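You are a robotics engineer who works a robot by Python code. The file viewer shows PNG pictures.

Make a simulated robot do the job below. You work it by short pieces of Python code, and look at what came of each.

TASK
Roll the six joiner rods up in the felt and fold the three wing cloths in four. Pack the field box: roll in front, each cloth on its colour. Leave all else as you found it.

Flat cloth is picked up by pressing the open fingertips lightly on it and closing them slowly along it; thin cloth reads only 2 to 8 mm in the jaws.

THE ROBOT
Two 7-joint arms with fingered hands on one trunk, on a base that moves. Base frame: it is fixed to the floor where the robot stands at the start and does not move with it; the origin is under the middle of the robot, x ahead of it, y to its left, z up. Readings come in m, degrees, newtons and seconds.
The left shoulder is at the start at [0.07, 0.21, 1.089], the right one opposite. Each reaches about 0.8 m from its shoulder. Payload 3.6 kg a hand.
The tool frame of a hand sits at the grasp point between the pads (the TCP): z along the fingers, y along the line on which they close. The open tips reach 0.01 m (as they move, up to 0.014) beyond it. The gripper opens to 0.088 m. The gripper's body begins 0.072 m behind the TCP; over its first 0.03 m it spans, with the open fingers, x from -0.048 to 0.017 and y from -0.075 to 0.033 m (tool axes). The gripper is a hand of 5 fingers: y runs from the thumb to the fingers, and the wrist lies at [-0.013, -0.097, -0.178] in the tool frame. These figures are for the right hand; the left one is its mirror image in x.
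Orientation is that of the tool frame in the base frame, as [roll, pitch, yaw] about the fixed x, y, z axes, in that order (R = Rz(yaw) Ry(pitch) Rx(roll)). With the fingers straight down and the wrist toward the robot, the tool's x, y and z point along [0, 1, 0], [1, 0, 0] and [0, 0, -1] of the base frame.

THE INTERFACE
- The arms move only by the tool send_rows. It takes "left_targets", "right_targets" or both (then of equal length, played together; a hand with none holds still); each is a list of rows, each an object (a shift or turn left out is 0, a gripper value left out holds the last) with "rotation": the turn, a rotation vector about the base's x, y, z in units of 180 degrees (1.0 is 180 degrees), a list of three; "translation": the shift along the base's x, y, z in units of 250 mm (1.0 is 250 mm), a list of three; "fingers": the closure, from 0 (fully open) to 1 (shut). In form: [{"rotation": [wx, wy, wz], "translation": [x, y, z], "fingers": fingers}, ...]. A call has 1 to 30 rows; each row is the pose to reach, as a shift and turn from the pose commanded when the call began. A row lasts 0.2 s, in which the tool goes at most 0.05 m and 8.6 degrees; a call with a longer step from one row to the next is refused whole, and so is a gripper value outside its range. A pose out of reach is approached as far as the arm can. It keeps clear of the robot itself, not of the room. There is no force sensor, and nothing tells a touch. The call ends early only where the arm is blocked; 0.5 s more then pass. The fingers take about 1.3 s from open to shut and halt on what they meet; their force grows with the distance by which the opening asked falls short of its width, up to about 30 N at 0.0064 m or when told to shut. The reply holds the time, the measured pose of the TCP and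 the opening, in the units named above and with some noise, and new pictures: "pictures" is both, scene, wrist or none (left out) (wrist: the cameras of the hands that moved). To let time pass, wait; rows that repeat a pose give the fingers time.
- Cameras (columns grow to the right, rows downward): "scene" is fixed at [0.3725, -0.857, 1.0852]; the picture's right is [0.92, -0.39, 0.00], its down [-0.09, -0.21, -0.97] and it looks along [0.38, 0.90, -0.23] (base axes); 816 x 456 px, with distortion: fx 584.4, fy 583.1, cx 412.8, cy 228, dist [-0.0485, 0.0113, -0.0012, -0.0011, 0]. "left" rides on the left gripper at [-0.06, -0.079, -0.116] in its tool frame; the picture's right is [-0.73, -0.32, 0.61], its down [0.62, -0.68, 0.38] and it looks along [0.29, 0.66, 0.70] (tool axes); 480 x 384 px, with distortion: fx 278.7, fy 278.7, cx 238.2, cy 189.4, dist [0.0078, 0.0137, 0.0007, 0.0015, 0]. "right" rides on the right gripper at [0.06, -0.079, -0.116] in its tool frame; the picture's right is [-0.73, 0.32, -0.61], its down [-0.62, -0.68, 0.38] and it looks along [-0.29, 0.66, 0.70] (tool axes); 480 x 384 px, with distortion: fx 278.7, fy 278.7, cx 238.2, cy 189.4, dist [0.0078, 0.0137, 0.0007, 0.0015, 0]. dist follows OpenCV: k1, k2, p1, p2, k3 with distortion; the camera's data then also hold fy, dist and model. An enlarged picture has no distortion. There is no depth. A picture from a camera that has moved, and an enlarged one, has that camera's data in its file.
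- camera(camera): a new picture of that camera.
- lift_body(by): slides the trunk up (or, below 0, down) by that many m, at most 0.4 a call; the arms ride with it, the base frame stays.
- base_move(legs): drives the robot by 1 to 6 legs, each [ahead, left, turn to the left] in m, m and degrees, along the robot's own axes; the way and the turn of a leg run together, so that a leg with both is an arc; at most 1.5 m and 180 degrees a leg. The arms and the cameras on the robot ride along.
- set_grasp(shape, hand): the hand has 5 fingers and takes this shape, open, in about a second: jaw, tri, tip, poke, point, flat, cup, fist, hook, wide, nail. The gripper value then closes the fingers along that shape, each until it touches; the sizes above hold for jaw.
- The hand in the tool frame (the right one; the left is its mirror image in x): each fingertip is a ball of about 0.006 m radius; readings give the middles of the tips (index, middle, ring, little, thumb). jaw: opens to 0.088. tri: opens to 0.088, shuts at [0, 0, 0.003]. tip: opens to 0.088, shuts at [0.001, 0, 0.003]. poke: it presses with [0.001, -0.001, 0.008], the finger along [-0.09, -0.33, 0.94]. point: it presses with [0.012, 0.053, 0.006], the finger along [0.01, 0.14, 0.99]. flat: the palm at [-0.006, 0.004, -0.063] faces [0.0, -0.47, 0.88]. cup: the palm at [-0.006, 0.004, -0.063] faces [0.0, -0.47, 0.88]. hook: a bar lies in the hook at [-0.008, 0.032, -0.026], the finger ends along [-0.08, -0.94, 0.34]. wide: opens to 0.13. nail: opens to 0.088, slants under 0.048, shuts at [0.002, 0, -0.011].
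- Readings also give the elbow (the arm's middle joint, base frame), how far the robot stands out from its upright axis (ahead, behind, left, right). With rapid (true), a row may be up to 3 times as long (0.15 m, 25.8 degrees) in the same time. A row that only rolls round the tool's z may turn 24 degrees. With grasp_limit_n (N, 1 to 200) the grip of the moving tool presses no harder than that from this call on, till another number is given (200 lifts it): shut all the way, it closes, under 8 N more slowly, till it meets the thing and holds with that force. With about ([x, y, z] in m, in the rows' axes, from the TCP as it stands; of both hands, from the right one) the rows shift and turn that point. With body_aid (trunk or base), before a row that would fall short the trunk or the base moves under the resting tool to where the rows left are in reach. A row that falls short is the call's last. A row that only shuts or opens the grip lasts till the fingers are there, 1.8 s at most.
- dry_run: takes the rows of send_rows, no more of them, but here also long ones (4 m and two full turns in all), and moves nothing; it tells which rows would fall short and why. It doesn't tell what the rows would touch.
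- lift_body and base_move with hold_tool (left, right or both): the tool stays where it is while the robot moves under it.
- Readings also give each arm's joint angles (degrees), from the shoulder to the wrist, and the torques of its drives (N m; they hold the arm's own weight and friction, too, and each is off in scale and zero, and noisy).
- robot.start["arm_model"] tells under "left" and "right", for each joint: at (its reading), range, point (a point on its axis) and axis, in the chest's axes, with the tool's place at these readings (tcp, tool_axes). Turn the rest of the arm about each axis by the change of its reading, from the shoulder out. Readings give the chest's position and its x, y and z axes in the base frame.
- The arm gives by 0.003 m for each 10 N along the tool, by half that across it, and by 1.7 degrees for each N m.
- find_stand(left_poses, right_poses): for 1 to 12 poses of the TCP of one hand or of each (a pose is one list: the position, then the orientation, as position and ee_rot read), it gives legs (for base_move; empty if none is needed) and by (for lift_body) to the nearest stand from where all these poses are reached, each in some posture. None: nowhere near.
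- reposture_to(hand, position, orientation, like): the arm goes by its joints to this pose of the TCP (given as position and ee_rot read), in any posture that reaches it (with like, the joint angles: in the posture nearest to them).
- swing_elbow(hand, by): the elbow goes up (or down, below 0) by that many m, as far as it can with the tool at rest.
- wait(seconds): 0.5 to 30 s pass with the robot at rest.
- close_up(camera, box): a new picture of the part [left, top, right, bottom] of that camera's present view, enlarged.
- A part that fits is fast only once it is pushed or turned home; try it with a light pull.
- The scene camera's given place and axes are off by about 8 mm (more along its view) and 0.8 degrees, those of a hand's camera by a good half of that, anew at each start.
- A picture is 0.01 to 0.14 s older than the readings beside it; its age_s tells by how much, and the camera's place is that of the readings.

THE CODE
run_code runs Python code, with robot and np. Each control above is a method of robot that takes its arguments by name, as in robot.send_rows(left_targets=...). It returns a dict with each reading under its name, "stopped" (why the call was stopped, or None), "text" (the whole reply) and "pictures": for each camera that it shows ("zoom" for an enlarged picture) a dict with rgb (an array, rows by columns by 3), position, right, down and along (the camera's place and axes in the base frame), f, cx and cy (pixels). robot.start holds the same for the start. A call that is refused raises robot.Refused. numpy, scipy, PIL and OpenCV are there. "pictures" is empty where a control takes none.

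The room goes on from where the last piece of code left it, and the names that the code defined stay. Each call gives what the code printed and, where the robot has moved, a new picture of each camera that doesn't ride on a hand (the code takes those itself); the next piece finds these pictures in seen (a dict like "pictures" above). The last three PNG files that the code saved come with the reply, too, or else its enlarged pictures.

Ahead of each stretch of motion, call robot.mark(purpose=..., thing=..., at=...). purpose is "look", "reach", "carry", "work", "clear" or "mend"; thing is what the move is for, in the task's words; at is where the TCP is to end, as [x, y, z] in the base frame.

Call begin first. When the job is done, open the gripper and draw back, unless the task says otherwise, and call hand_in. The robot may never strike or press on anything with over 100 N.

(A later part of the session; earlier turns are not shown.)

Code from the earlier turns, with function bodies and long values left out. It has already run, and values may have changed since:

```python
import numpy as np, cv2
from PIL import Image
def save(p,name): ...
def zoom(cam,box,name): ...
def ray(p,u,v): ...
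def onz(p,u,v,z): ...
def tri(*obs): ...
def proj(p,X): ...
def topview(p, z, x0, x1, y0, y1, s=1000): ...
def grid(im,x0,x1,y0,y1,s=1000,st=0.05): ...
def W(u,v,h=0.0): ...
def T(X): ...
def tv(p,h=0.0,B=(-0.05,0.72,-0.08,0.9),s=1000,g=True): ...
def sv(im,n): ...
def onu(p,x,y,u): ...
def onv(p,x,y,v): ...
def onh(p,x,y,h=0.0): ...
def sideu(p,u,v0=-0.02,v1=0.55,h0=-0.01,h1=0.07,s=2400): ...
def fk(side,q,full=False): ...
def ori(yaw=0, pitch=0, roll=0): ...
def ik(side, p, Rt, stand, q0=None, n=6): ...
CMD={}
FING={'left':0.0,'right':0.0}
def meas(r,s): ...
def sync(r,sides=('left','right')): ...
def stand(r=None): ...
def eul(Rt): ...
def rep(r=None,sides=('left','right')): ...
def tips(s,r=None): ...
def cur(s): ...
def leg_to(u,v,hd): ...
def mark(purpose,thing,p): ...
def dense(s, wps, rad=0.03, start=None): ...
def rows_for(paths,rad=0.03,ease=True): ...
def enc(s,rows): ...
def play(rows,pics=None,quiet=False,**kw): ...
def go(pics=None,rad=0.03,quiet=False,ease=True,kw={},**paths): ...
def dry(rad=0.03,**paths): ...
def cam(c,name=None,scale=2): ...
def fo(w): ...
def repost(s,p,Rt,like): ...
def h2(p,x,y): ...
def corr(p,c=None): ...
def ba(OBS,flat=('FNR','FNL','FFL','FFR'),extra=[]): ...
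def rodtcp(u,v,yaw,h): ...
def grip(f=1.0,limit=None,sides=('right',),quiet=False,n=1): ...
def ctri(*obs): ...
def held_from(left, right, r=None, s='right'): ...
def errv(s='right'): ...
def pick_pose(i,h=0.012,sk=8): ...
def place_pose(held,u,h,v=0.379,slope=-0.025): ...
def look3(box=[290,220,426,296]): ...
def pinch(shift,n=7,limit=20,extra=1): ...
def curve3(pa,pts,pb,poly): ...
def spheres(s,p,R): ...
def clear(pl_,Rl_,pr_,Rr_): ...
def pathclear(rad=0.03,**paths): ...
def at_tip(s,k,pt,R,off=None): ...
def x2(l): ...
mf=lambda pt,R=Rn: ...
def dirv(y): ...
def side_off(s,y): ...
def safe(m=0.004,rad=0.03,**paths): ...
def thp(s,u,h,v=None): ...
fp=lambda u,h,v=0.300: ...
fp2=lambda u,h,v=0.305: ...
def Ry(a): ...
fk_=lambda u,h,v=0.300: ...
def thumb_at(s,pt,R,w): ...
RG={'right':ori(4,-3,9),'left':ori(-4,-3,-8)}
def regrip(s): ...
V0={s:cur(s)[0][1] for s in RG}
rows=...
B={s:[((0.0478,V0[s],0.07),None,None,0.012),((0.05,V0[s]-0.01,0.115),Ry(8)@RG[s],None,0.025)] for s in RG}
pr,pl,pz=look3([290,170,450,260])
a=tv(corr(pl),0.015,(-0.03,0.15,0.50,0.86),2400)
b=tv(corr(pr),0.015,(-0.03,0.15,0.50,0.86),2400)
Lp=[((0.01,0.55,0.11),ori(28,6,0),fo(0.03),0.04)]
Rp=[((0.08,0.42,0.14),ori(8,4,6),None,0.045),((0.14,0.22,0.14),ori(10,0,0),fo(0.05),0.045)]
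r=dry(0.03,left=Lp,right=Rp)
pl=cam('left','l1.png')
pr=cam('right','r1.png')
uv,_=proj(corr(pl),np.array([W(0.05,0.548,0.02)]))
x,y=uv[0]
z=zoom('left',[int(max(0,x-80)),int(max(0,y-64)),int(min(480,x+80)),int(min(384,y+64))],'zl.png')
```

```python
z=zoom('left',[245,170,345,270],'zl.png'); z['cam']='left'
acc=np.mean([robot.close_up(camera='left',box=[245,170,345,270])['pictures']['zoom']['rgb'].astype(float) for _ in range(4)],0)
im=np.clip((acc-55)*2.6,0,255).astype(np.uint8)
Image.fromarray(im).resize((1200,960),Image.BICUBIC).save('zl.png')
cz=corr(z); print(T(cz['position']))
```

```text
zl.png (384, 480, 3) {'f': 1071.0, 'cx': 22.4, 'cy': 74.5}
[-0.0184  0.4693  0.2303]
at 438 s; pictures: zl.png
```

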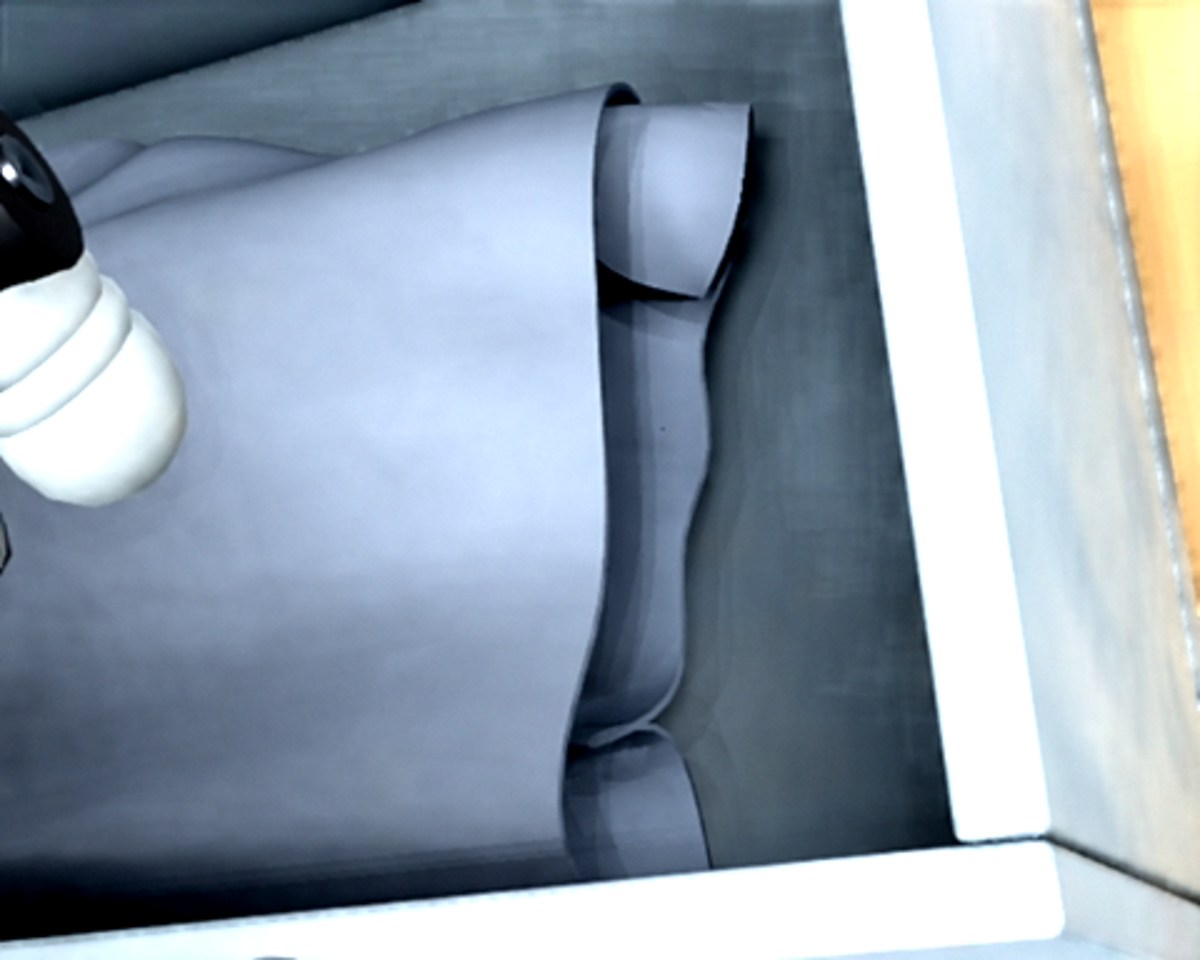

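```python
for nm,(x,y) in dict(inner_corner=(705,297),inner_far=(752,105),inner_edge2=(598,262),outer_far=(620,83),outer_top1=(596,200),outer_top2=(606,500),outer_near=(562,830),bottom1=(705,400),bottom2=(685,650),pleat_foot=(655,720),pleat_top=(580,750),loop=(710,865),tail1=(190,138),tail2=(60,145)).items():
    print(nm,[onv(cz,x/2.5,y/2.5,v).round(3).tolist() for v in (0.545,0.552)],onh(cz,x/2.5,y/2.5,0.007).round(3))
```

```text
inner_corner [[0.056, 0.545, 0.03], [0.062, 0.552, 0.011]] [0.064 0.554 0.007]
inner_far [[0.079, 0.545, 0.014], [0.088, 0.552, -0.006]] [0.082 0.547 0.007]
inner_edge2 [[0.052, 0.545, 0.051], [0.059, 0.552, 0.035]] [0.07  0.564 0.007]
outer_far [[0.07, 0.545, 0.044], [0.078, 0.552, 0.027]] [0.087 0.56  0.007]
outer_top1 [[0.057, 0.545, 0.051], [0.064, 0.552, 0.034]] [0.076 0.564 0.007]
outer_top2 [[0.033, 0.545, 0.053], [0.038, 0.552, 0.037]] [0.047 0.565 0.007]
outer_near [[0.008, 0.545, 0.065], [0.011, 0.552, 0.049]] [0.018 0.571 0.007]
bottom1 [[0.046, 0.545, 0.032], [0.052, 0.552, 0.014]] [0.054 0.554 0.007]
bottom2 [[0.024, 0.545, 0.041], [0.028, 0.552, 0.023]] [0.032 0.558 0.007]
pleat_foot [[0.018, 0.545, 0.048], [0.022, 0.552, 0.031]] [0.026 0.562 0.007]
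pleat_top [[0.014, 0.545, 0.061], [0.017, 0.552, 0.045]] [0.024 0.569 0.007]
loop [[0.009, 0.545, 0.04], [0.011, 0.552, 0.022]] [0.014 0.558 0.007]
tail1 [[0.042, 0.545, 0.109], [0.048, 0.552, 0.098]] [0.093 0.609 0.007]
tail2 [[0.037, 0.545, 0.122], [0.042, 0.552, 0.112]] [0.096 0.626 0.007]
at 438 s; pictures: none, as the robot has not moved
```

```python
cl=corr(pl)
for nm,(x,y) in dict(div_r=(630,252),div_l=(432,325),near_r=(664,516),near_l=(550,530)).items(): print(nm,onh(cl,x/2-.25,y/2-.25,0.052).round(4))
UB={'left':0.0485,'right':0.0478}
RB={s:Ry(-3)@RG[s] for s in RG}
Lp=[((0.035,0.68,0.115),ori(5,0,-4),fo(0.05),0.045),((UB['left'],V0['left'],0.09),RB['left'],fo(0.062),0.03),((UB['left'],V0['left'],0.06),None,None,0.015)]
Rp=[((0.07,0.48,0.125),ori(6,-2,6),fo(0.055),0.045),((UB['right'],V0['right']-0.004,0.09),RB['right'],fo(0.062),0.03),((UB['right'],V0['right'],0.06),None,None,0.015)]
safe(rad=0.02,left=Lp,right=Rp); r=dry(0.02,left=Lp,right=Rp); assert 'every row' in r['text']
mark('mend','roll',(UB['right'],V0['right'],0.016))
go(rad=0.02,left=Lp,right=Rp)
pr,pl,pz=look3([300,170,400,235])
print(tips('left'),tips('right'))
```

```text
div_r [0.1052 0.5242 0.052 ]
div_l [0.103  0.6205 0.052 ]
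near_r [0.0074 0.5235 0.052 ]
near_l [0.0058 0.5634 0.052 ]
clear 0.003
Traceback (most recent call last):
  File "code145", line 7, in <module>
    safe(rad=0.02,left=Lp,right=Rp); r=dry(0.02,left=Lp,right=Rp); assert 'every row' in r['text']
    ~~~~^^^^^^^^^^^^^^^^^^^^^^^^^^^
  File "code103", line 6, in safe
    assert min(c)>=min(m,c0-0.001), c
           ^^^^^^^^^^^^^^^^^^^^^^^
AssertionError: [0.141, 0.123, 0.107, 0.09, 0.074, 0.059, 0.044, 0.036, 0.027, 0.019, 0.011, 0.006, 0.004, 0.003]
at 438 s; pictures: none, as the robot has not moved
```

```python
V0={'left':0.748,'right':0.605}; UB={'left':0.049,'right':0.0495}
Lp=[((0.035,0.68,0.115),ori(5,0,-4),fo(0.05),0.045),((UB['left'],V0['left'],0.09),RB['left'],fo(0.062),0.03),((UB['left'],V0['left'],0.06),None,None,0.015)]
Rp=[((0.07,0.48,0.125),ori(6,-2,6),fo(0.055),0.045),((UB['right'],V0['right']-0.004,0.09),RB['right'],fo(0.062),0.03),((UB['right'],V0['right'],0.06),None,None,0.015)]
safe(rad=0.02,left=Lp,right=Rp); r=dry(0.02,left=Lp,right=Rp); assert 'every row' in r['text']
mark('mend','roll',(UB['right'],V0['right'],0.016))
go(rad=0.02,left=Lp,right=Rp)
pr,pl,pz=look3([300,170,400,235])
print(tips('left'),tips('right'))
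```

```text
clear 0.008
14 rows: every row is in reach
left fingertips at the last pose, as now bent (base frame): [[0.743, 0.302, 0.878], [0.75, 0.314, 0.877], [0.757, 0.327, 0.878], [0.764, 0.339, 0.887], [0.709, 0.325, 0.876]]
right fingertips at the last pose, as now bent (base frame): [[0.706, 0.178, 0.88], [0.702, 0.165, 0.879], [0.699, 0.151, 0.88], [0.695, 0.137, 0.888], [0.645, 0.192, 0.875]]
t 442.0 stopped None stand [-0.378  0.378  0.     1.24 ]
  left at [0.0504 0.748  0.057 ] [-4.1 -4.4 -6.5] err [ 1.4  0.  -3. ] w 0.0593 q [92, 87, -131, 115, 27, -21, 68]
  right at [0.0494 0.6041 0.0596] [ 4.1 -4.4  8. ] err [-0.1 -0.9 -0.4] w 0.063 q [62, -14, -100, 78, 21, -80, 102]
zt.png (453, 816, 3) {'f': 4053.1, 'cx': 844.3, 'cy': 403.7}
[[0.0865 0.7402 0.0569]
 [0.0877 0.755  0.0557]
 [0.0897 0.7677 0.0571]
 [0.0883 0.7821 0.0657]
 [0.0138 0.7508 0.0525]] [[0.0863 0.6122 0.0592]
 [0.0869 0.5981 0.0585]
 [0.0874 0.5843 0.0588]
 [0.09   0.5697 0.0684]
 [0.0128 0.6013 0.0542]]
at 442 s; pictures: scene, r1.png, l1.png, zt.png
```

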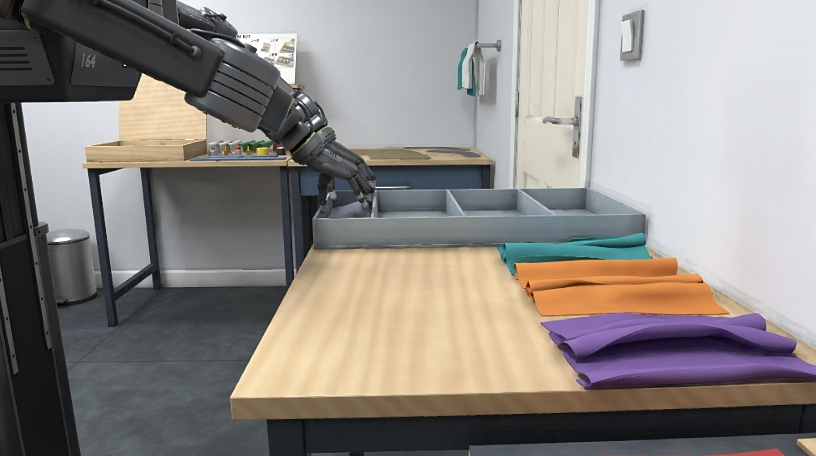

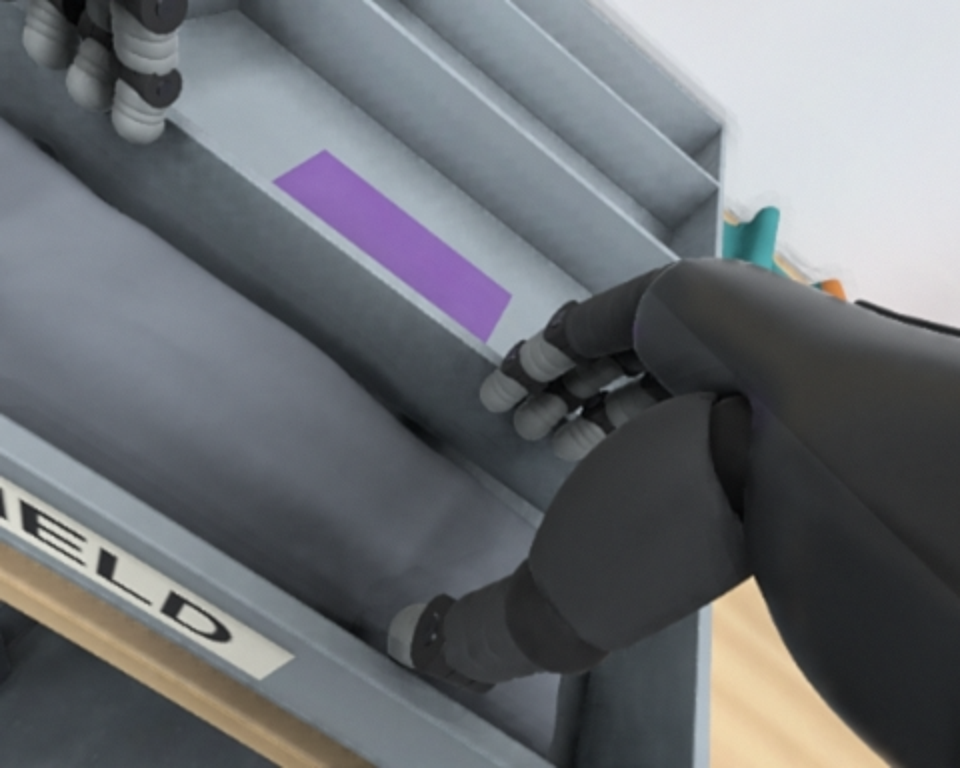

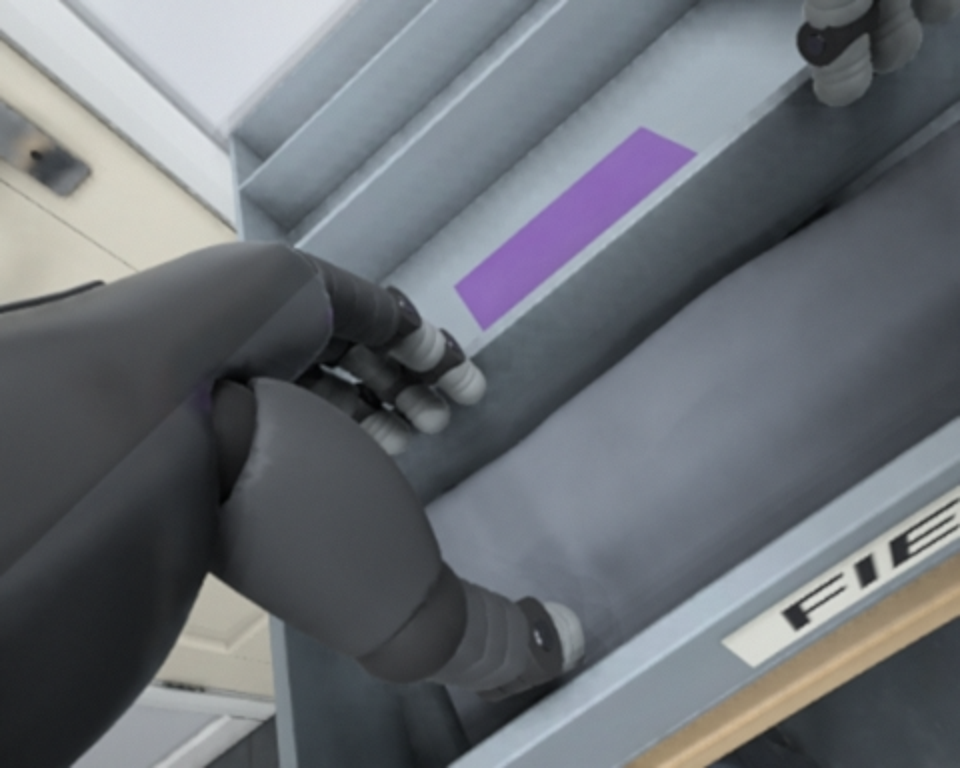

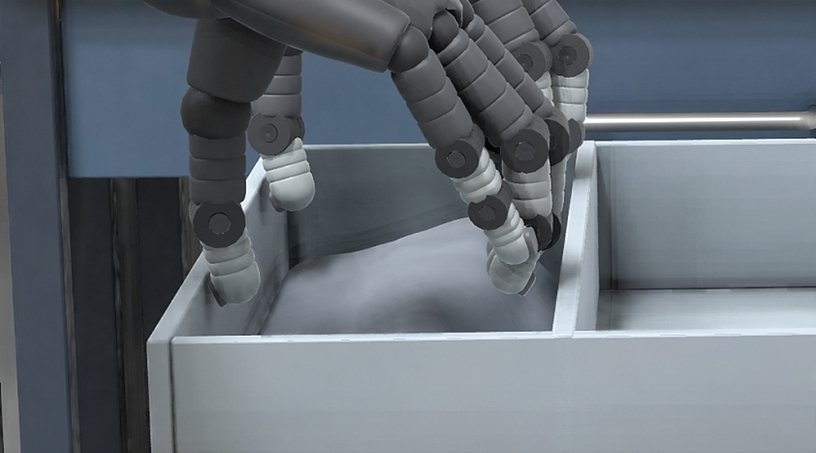

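```python
dh={'left':0.002,'right':0.0}
rows={s:[(np.array([u,V0[s],h+dh[s]]),Ry(a)@RG[s],fo(w)) for u,h,w,a in ((0.0508,0.054,0.057,-3),(0.0508,0.043,0.057,-3),(0.0505,0.033,0.057,-3),(0.050,0.026,0.053,-2),(0.0495,0.020,0.048,-1),(0.049,0.0158,0.044,0),(0.049,0.0155,0.044,0))] for s in RG}
play(rows); print(tips('left'),tips('right'))
rows={s:[(np.array([0.049,V0[s],0.0155+dh[s]]),RG[s],f) for f in (fo(0.036),fo(0.028),fo(0.02),1.0,1.0)] for s in RG}
play(rows,grasp_limit_n=16); print(tips('left'),tips('right'))
pr,pl,pz=look3([300,170,400,255])
```

```text
!! clock: 443.6
left_position: [0.7299, 0.3173, 0.8555]
left_ee_rot: [174.0, 6.2, 63.9]
left_width: 0.0357
left_shape: jaw
left_fingertips: [[-0.0048, 0.0233, 0.0031], [0.0087, 0.0243, 0.0021], [0.0231, 0.0234, 0.0], [0.036, 0.0231, -0.01], [-0.0017, -0.0163, 0.0009]]
left_joint angles: [78.0, 84.5, -121.3, 111.5, 11.6, -18.9, 83.2]
left_joint torques: [5.08, 2.32, 4.77, 0.02, -0.15, 0.11, 0.06]
left_elbow: [0.4967, 0.5616, 1.2144]
right_position: [0.6766, 0.183, 0.8496]
right_ee_rot: [177.2, -8.1, 72.5]
right_width: 0.0353
right_shape: jaw
right_fingertips: [[0.0045, 0.0247, 0.0027], [-0.0094, 0.0255, 0.0027], [-0.0231, 0.0238, -0.0003], [-0.0362, 0.0251, -0.0097], [0.0013, -0.0136, 0.0008]]
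right_joint angles: [54.0, -14.4, -95.2, 72.4, 14.8, -76.6, 96.1]
right_joint torques: [8.73, -3.14, 5.18, 1.06, -0.18, -0.06, 0.0]
right_elbow: [0.4366, -0.0805, 1.0671]
left joints allow a turn about the tool's z of: [10.0, -130.0]
right joints allow a turn about the tool's z of: [10.0, -70.0]
trunk travel left (down, up): [-0.776, 0.164]
robot x, y, heading: [0.1935, 0.1308, -21.8]
stands out: [0.484, 0.267, 0.58, 0.273]
chest position: [0.1952, 0.1305, 1.239]
chest axes: [[0.9289, -0.3704, -0.0012], [0.3704, 0.9289, -0.0022], [0.0019, 0.0016, 1.0]]
stopped in row 7 (right hand): the arm was blocked; the commanded pose is now the measured one
t 443.6 stopped stopped in row 7 (right hand): the arm was blocked; the commanded pose is now the measured one stand [-0.378  0.378  0.     1.239]
  left at [0.0511 0.7499 0.0345] [-3.6 -6.  -6.2] err [ 2.1  1.9 17. ] w 0.0357 q [78, 84, -121, 112, 12, -19, 83]
  right at [0.0515 0.6054 0.0286] [ 3.9 -2.8  8.1] err [ 2.5  0.4 13.1] w 0.0353 q [54, -14, -95, 72, 15, -77, 96]
Traceback (most recent call last):
  File "code147", line 3, in <module>
    play(rows); print(tips('left'),tips('right'))
    ~~~~^^^^^^
  File "code12", line 81, in play
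    print('!!',r['text']); rep(r); sync(r,list(rows)); raise RuntimeError('move fell short')
                                                       ^^^^^^^^^^^^^^^^^^^^^^^^^^^^^^^^^^^^^
RuntimeError: move fell short
at 444 s; pictures: scene
```

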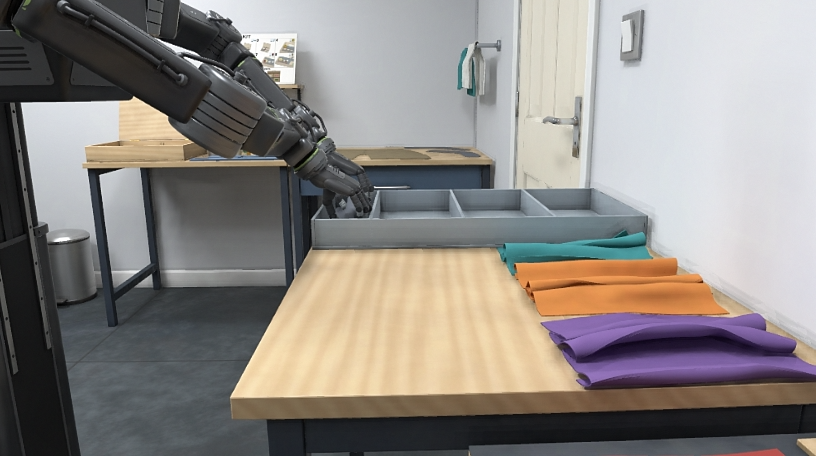

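```python
print(tips('left'),tips('right'),FING)
pr,pl,pz=look3([300,170,400,255])
```

```text
[[0.0741 0.7433 0.0344]
 [0.076  0.7567 0.034 ]
 [0.076  0.7713 0.0344]
 [0.0757 0.7853 0.0429]
 [0.0348 0.7491 0.0321]] [[0.0758 0.6119 0.0278]
 [0.0777 0.5982 0.0258]
 [0.0769 0.5842 0.0268]
 [0.0788 0.57   0.0343]
 [0.0378 0.6059 0.0273]] {'left': 0.5, 'right': 0.5}
zt.png (453, 816, 3) {'f': 3100.6, 'cx': 741.7, 'cy': 308.8}
at 447 s; pictures: r1.png, l1.png, zt.png
```

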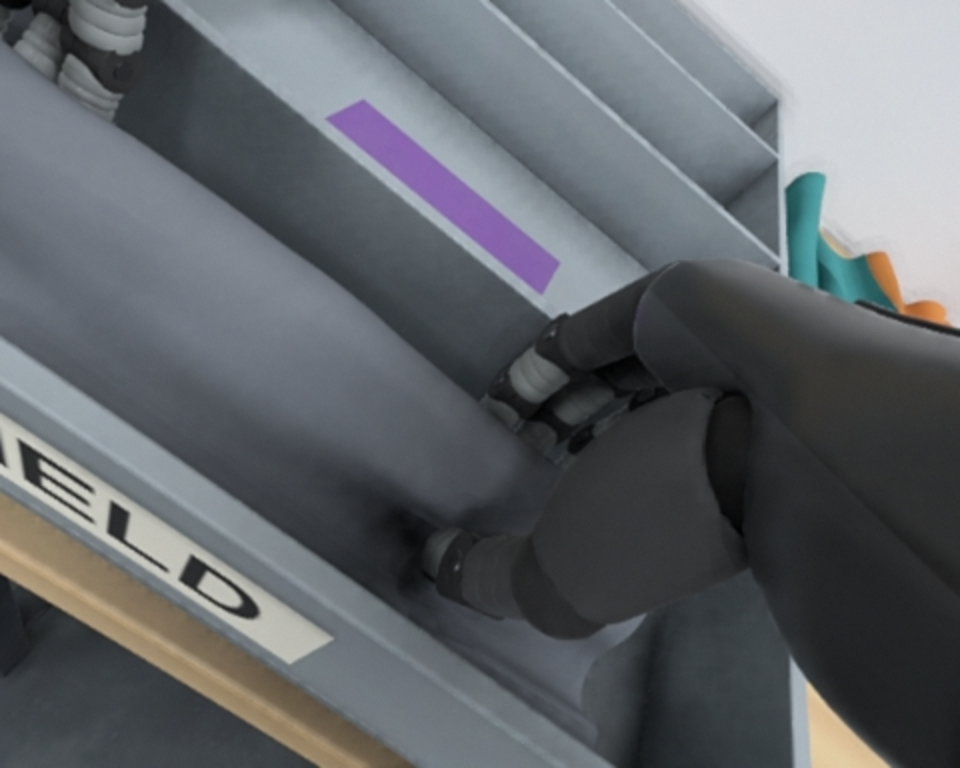

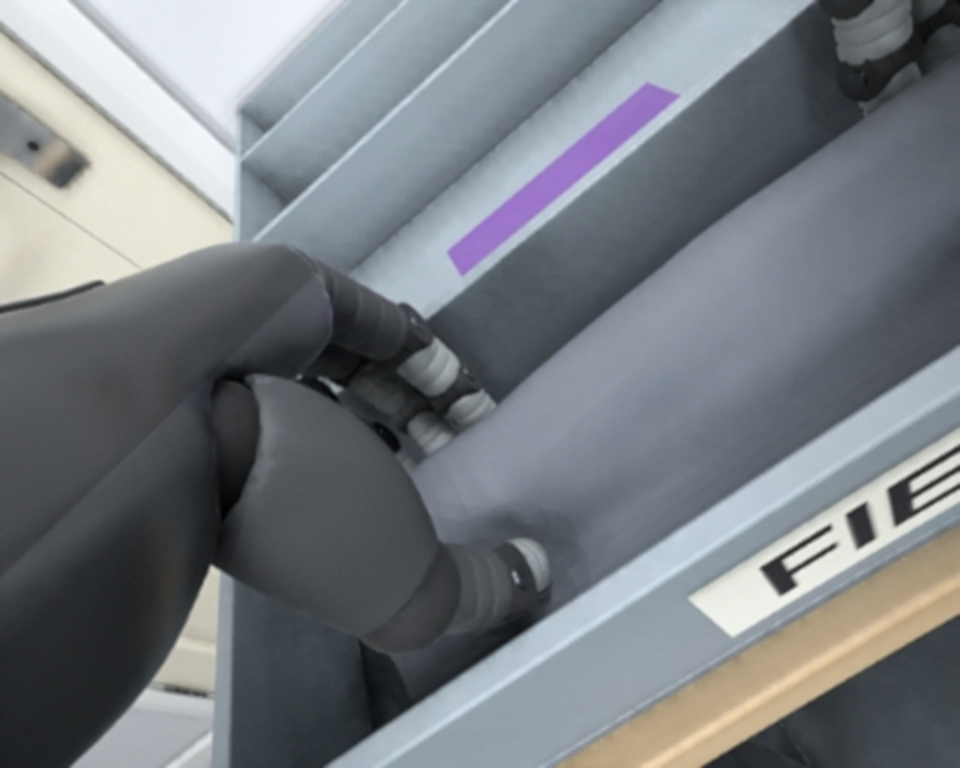

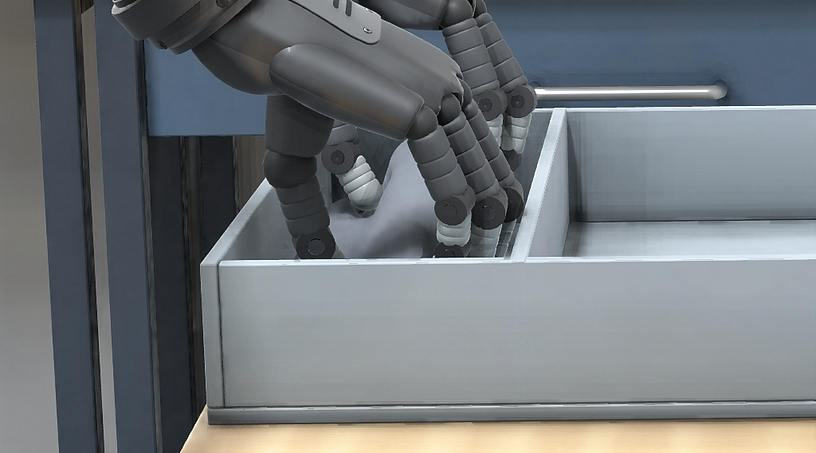

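```python
H0={'left':0.0335,'right':0.0285}
rows={s:[(np.array([0.054+0.001*i,V0[s],H0[s]+0.0006*i]),Ry(-1)@RG[s],f) for i,f in enumerate((fo(0.028),fo(0.02),fo(0.012),1.0,1.0))] for s in RG}
play(rows,grasp_limit_n=18); print(tips('left'),tips('right'))
A={s:[((0.056,V0[s],0.062),None,None,0.007)] for s in RG}
go(**A); print(tips('left'),tips('right'))
pr,pl,pz=look3([300,165,400,245])
```

```text
t 448.4 stopped None stand [-0.378  0.378  0.     1.24 ]
  right at [0.0582 0.6049 0.0318] [ 4.2 -2.6  8.2] err [ 0.2 -0.1  0.9] w 0.0187 q [54, -14, -95, 72, 16, -76, 95]
  left at [0.0584 0.748  0.0382] [-4.2 -2.4 -6.8] err [ 0.4 -0.   2.3] w 0.0185 q [84, 83, -125, 110, 30, -19, 68]
[[0.0668 0.7431 0.0381]
 [0.0769 0.7563 0.0361]
 [0.0763 0.7699 0.0364]
 [0.0741 0.7838 0.0439]
 [0.0483 0.7476 0.037 ]] [[0.0736 0.6116 0.0297]
 [0.0737 0.5962 0.0261]
 [0.0724 0.5827 0.0287]
 [0.07   0.5688 0.0367]
 [0.0362 0.6041 0.0281]]
t 451.5 stopped None stand [-0.378  0.378  0.     1.24 ]
  right at [0.056  0.6057 0.0611] [ 4.2 -2.8  8.1] err [-0.   0.7 -0.9] w 0.0026 q [56, -14, -92, 76, 17, -80, 94]
  left at [0.0549 0.7485 0.0643] [-4.1 -2.2 -6.8] err [-1.1  0.5  2.3] w 0.0031 q [89, 86, -125, 114, 40, -23, 57]
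[[0.064  0.7423 0.0611]
 [0.0623 0.7568 0.0613]
 [0.0641 0.7711 0.0629]
 [0.0628 0.785  0.0704]
 [0.055  0.7482 0.0635]] [[0.0616 0.6123 0.0595]
 [0.0602 0.5969 0.0572]
 [0.0659 0.5836 0.0597]
 [0.0595 0.568  0.0658]
 [0.051  0.6059 0.0605]]
zt.png (453, 816, 3) {'f': 3291.6, 'cx': 762.3, 'cy': 356.1}
at 452 s; pictures: scene, r1.png, l1.png, zt.png
```

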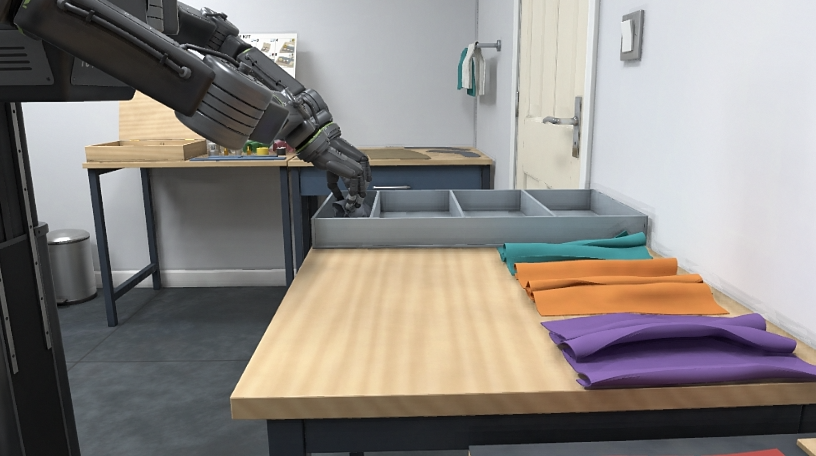

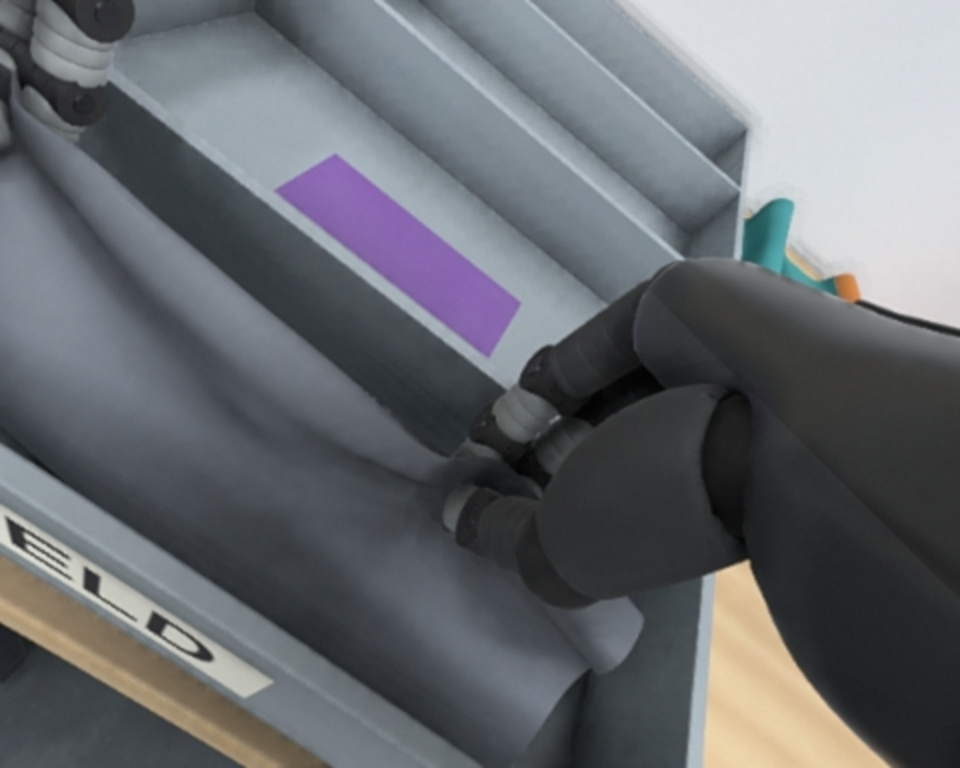

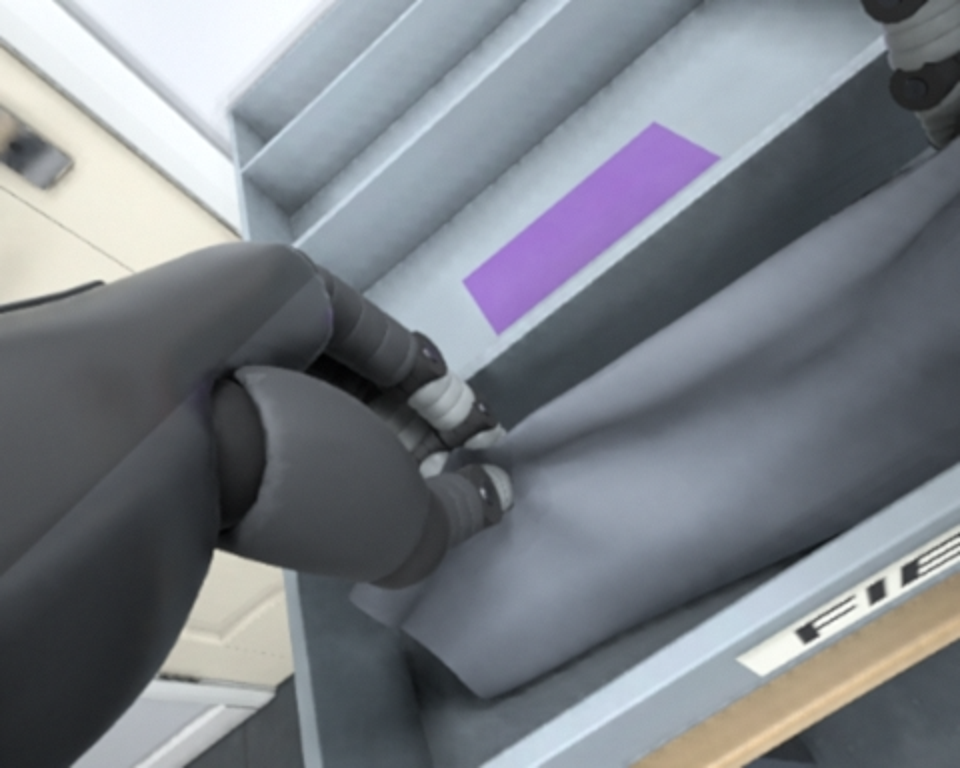

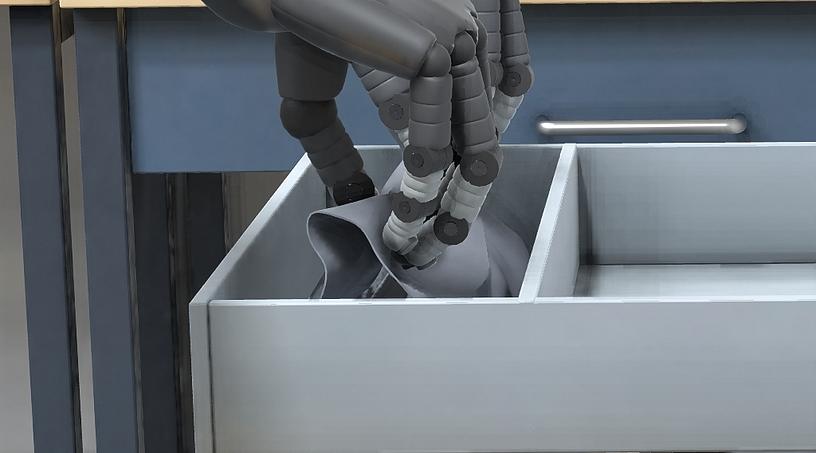

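```python
acc=np.mean([robot.close_up(camera='scene',box=[325,195,381,223])['pictures']['zoom']['rgb'].astype(float) for _ in range(3)],0)
Image.fromarray(np.clip((acc-15)*1.9,0,255).astype(np.uint8)).save('zt.png')
a=robot.close_up(camera='right',box=[230,270,370,384])['pictures']['zoom']['rgb'].astype(float)
b=robot.close_up(camera='left',box=[150,255,290,369])['pictures']['zoom']['rgb'].astype(float)
Image.fromarray(np.clip((np.hstack([b,a])-25)*2.2,0,255).astype(np.uint8)).save('zl.png')
```

```text
at 452 s; pictures: zt.png, zl.png
```

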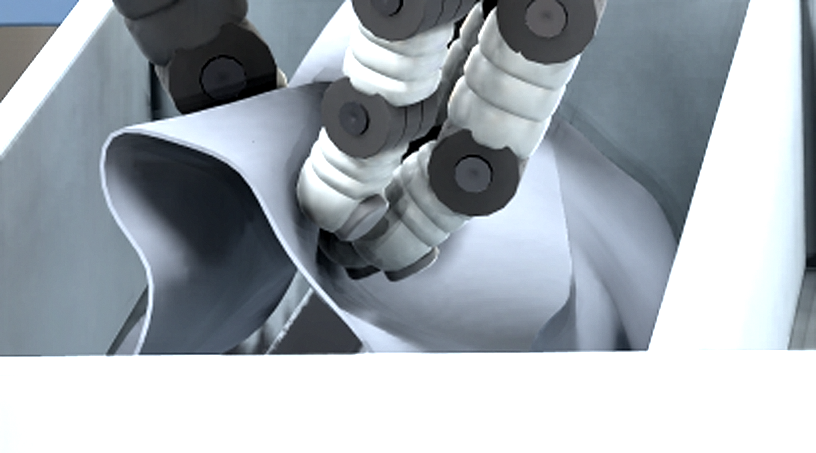

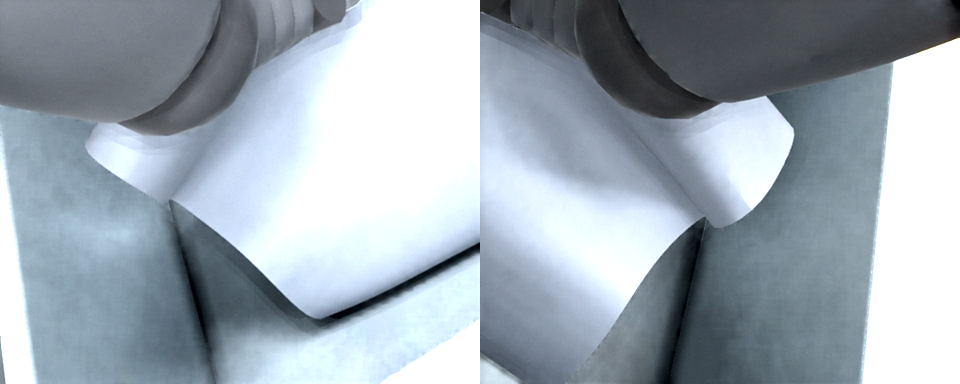

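```python
arc=[(0.045,0.085,-4),(0.015,0.095,-10),(-0.015,0.085,-16),(-0.032,0.068,-20)]
A={s:[((u,V0[s],h),Ry(a)@RG[s],None,0.014) for u,h,a in arc] for s in RG}
safe(rad=0.015,**A); r=dry(0.015,**A)
print(r['text'][:200])
```

```text
clear 0.008
9 rows: right hand would fall short: row 6, 7, 8, 9 (row 6: joint 2, 6 at its end (1 is at the shoulder); short by 0.015 m and 3.0 degrees; the last pose is in reach with the trunk moved by -0.4 m; with body_aid the robot looks for a place from which the rows are in reach)
left fingertips at the last pose, as now bent (base frame): [[0.659, 0.338, 0.891], [0.663, 0.352, 0.891], [0.667, 0.366, 0.892], [0.67, 0.379, 0.899], [0.653, 0.347, 0.891]]
right fingertips at the last pose, as now bent (base frame): [[0.607, 0.216, 0.889], [0.6, 0.203, 0.886], [0.6, 0.189, 0.89], [0.587, 0.178, 0.894], [0.595, 0.216, 0.886]]
right hand would fall short: row 6, 7, 8, 9 (row 6: joint 2, 6 at its end (1 is at the shoulder); short by 0.015 m and 3.0 degrees; the last pose is in reach with the trunk moved by -0.4 m; with body_
at 452 s; pictures: scene
```

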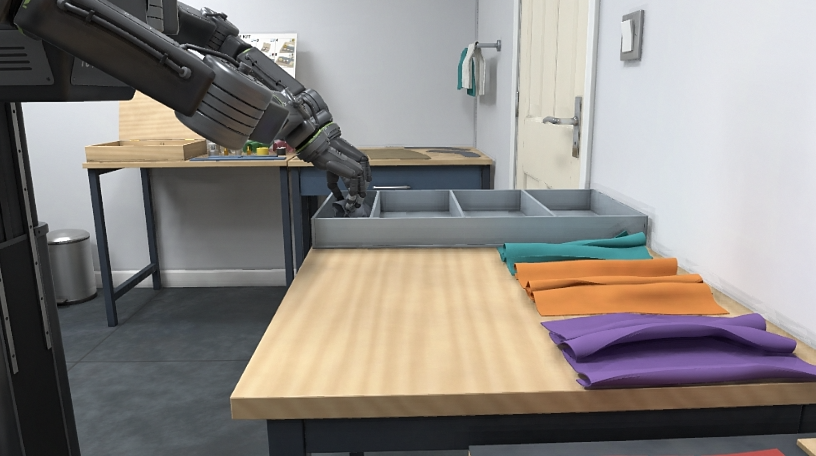

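```python
c={s:(CMD[s][0].copy(),CMD[s][1].copy()) for s in CMD}
mark('mend','roll',(0.056,V0['right'],0.062))
leg=leg_to(-0.42,0.665,0); print(leg)
r=robot.base_move(legs=[leg],hold_tool='both'); print(r['stopped']); sync(r); rep(r)
print({s:((meas(r,s)[0]-c[s][0])*1000).round(1) for s in c})
pr,pl,pz=look3([300,165,400,245])
print(tips('left'),tips('right'))
```

```text
[-0.04219999999999996, 0.28740000000000004, 0.0]
None
t 459.2 stopped None stand [-0.423  0.662  0.3    1.239]
  left at [0.0549 0.7475 0.0632] [-4.  -2.1 -6.7] err [0. 0. 0.] w 0.0028 q [75, 41, -108, 117, 23, -62, 98]
  right at [0.0566 0.6017 0.0627] [ 4.2 -2.7  8.1] err [0. 0. 0.] w 0.0025 q [62, 39, -95, 115, 20, -67, 90]
{'left': array([-1.2, -0.1,  1.2]), 'right': array([-0.7, -3.3,  0.7])}
zt.png (453, 816, 3) {'f': 3291.6, 'cx': 762.3, 'cy': 356.1}
[[0.062  0.7391 0.0607]
 [0.0624 0.7557 0.0602]
 [0.0573 0.7703 0.0618]
 [0.0618 0.7833 0.0698]
 [0.0547 0.7458 0.0639]] [[0.0618 0.6075 0.061 ]
 [0.0609 0.5928 0.0588]
 [0.0665 0.5796 0.0613]
 [0.0602 0.564  0.0674]
 [0.0516 0.6018 0.0621]]
at 459 s; pictures: scene, r1.png, l1.png, zt.png
```

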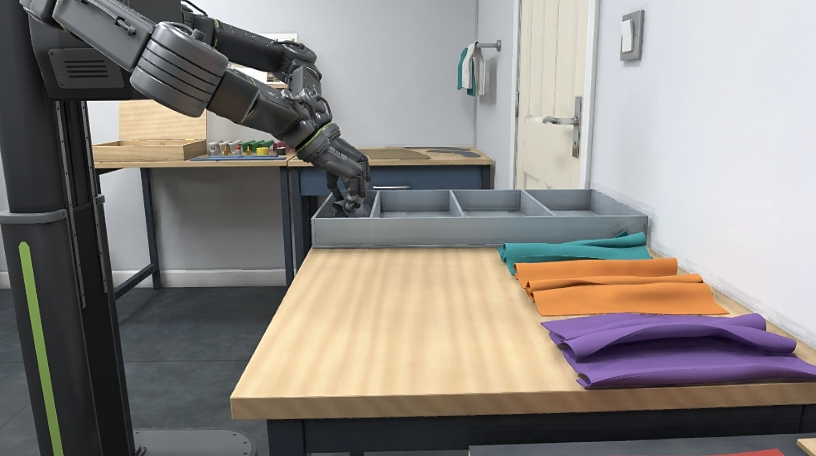

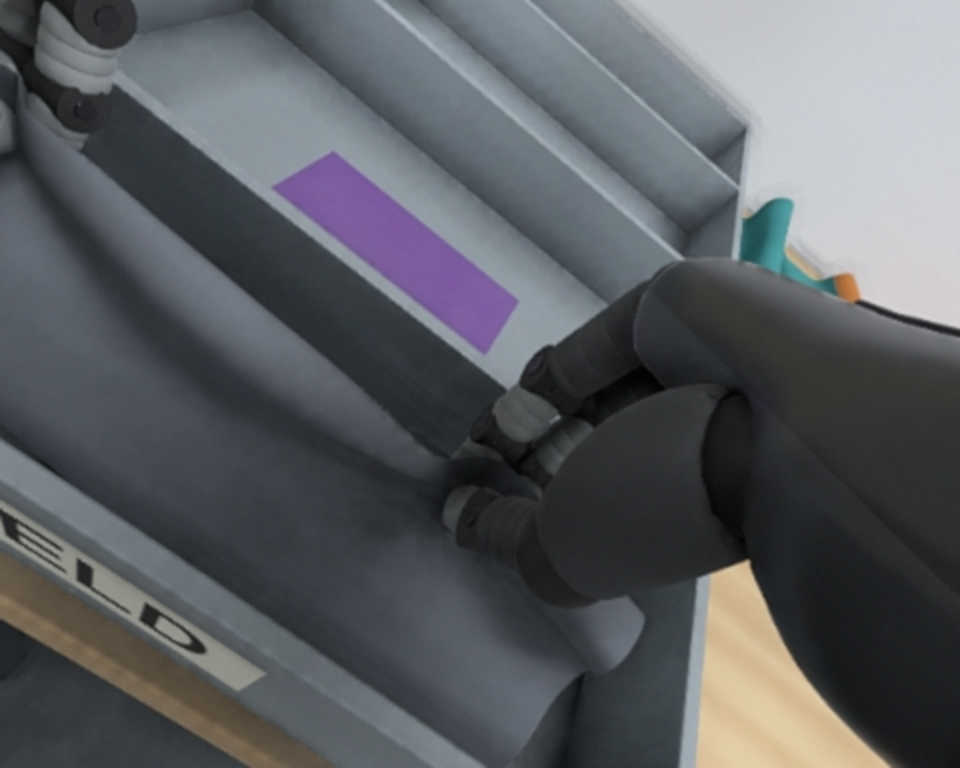

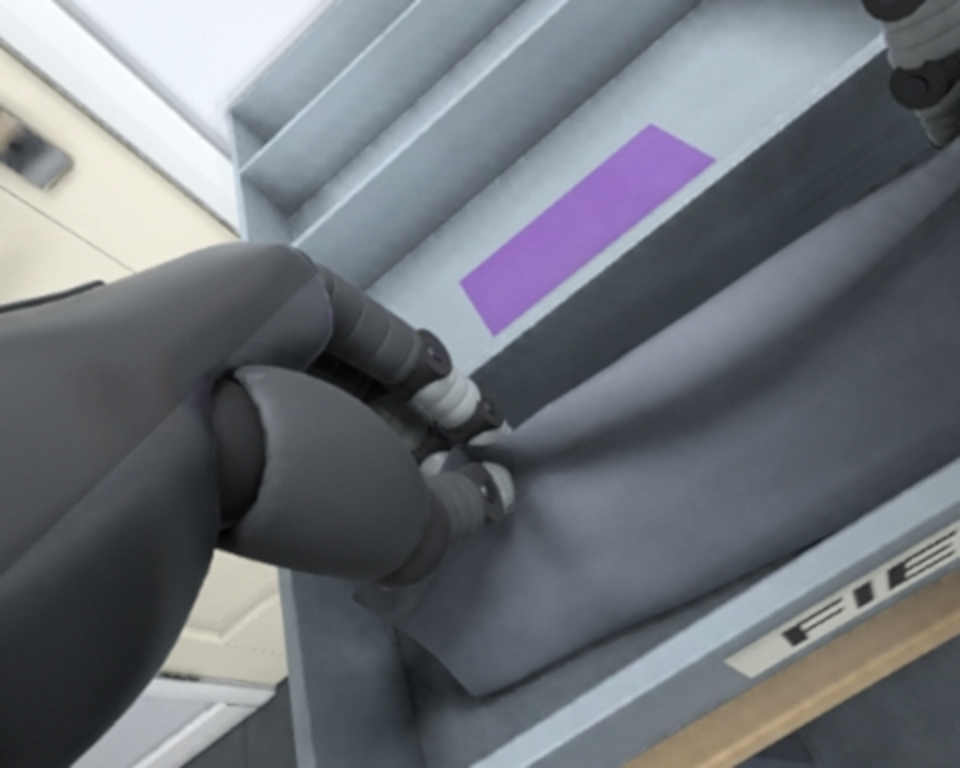

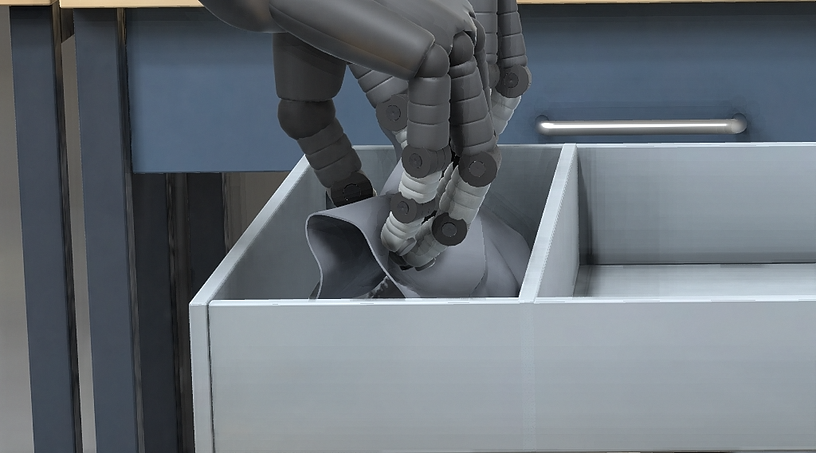

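```python
V0={'left':0.748,'right':0.603}
arc=[(0.045,0.085,-4),(0.015,0.093,-10),(-0.012,0.084,-16),(-0.028,0.070,-20)]
A={s:[((u,V0[s],h),Ry(a)@RG[s],None,0.013) for u,h,a in arc] for s in RG}
safe(rad=0.015,**A); r=dry(0.015,**A); assert 'every row' in r['text']
mark('mend','felt',(-0.028,V0['right'],0.07))
go(rad=0.015,**A)
pr,pl,pz=look3([265,150,405,245])
```

```text
clear 0.01
9 rows: every row is in reach
left fingertips at the last pose, as now bent (base frame): [[0.661, 0.335, 0.892], [0.667, 0.35, 0.892], [0.667, 0.365, 0.891], [0.673, 0.377, 0.9], [0.656, 0.344, 0.892]]
right fingertips at the last pose, as now bent (base frame): [[0.61, 0.215, 0.89], [0.604, 0.202, 0.887], [0.603, 0.188, 0.891], [0.59, 0.177, 0.896], [0.599, 0.215, 0.887]]
t 462.0 stopped None stand [-0.423  0.662  0.3    1.239]
  right at [-0.0275  0.6044  0.0704] [  4.5 -21.4   6.7] err [0.5 1.4 0.4] w 0.0009 q [35, 42, -88, 132, -22, -80, 90]
  left at [-0.027   0.7469  0.0723] [ -4.3 -21.6  -5.7] err [ 1.  -1.1  2.3] w 0.0028 q [48, 46, -101, 134, -20, -81, 99]
zt.png (453, 816, 3) {'f': 2771.0, 'cx': 777.8, 'cy': 371.4}
at 463 s; pictures: scene, r1.png, l1.png, zt.png
```

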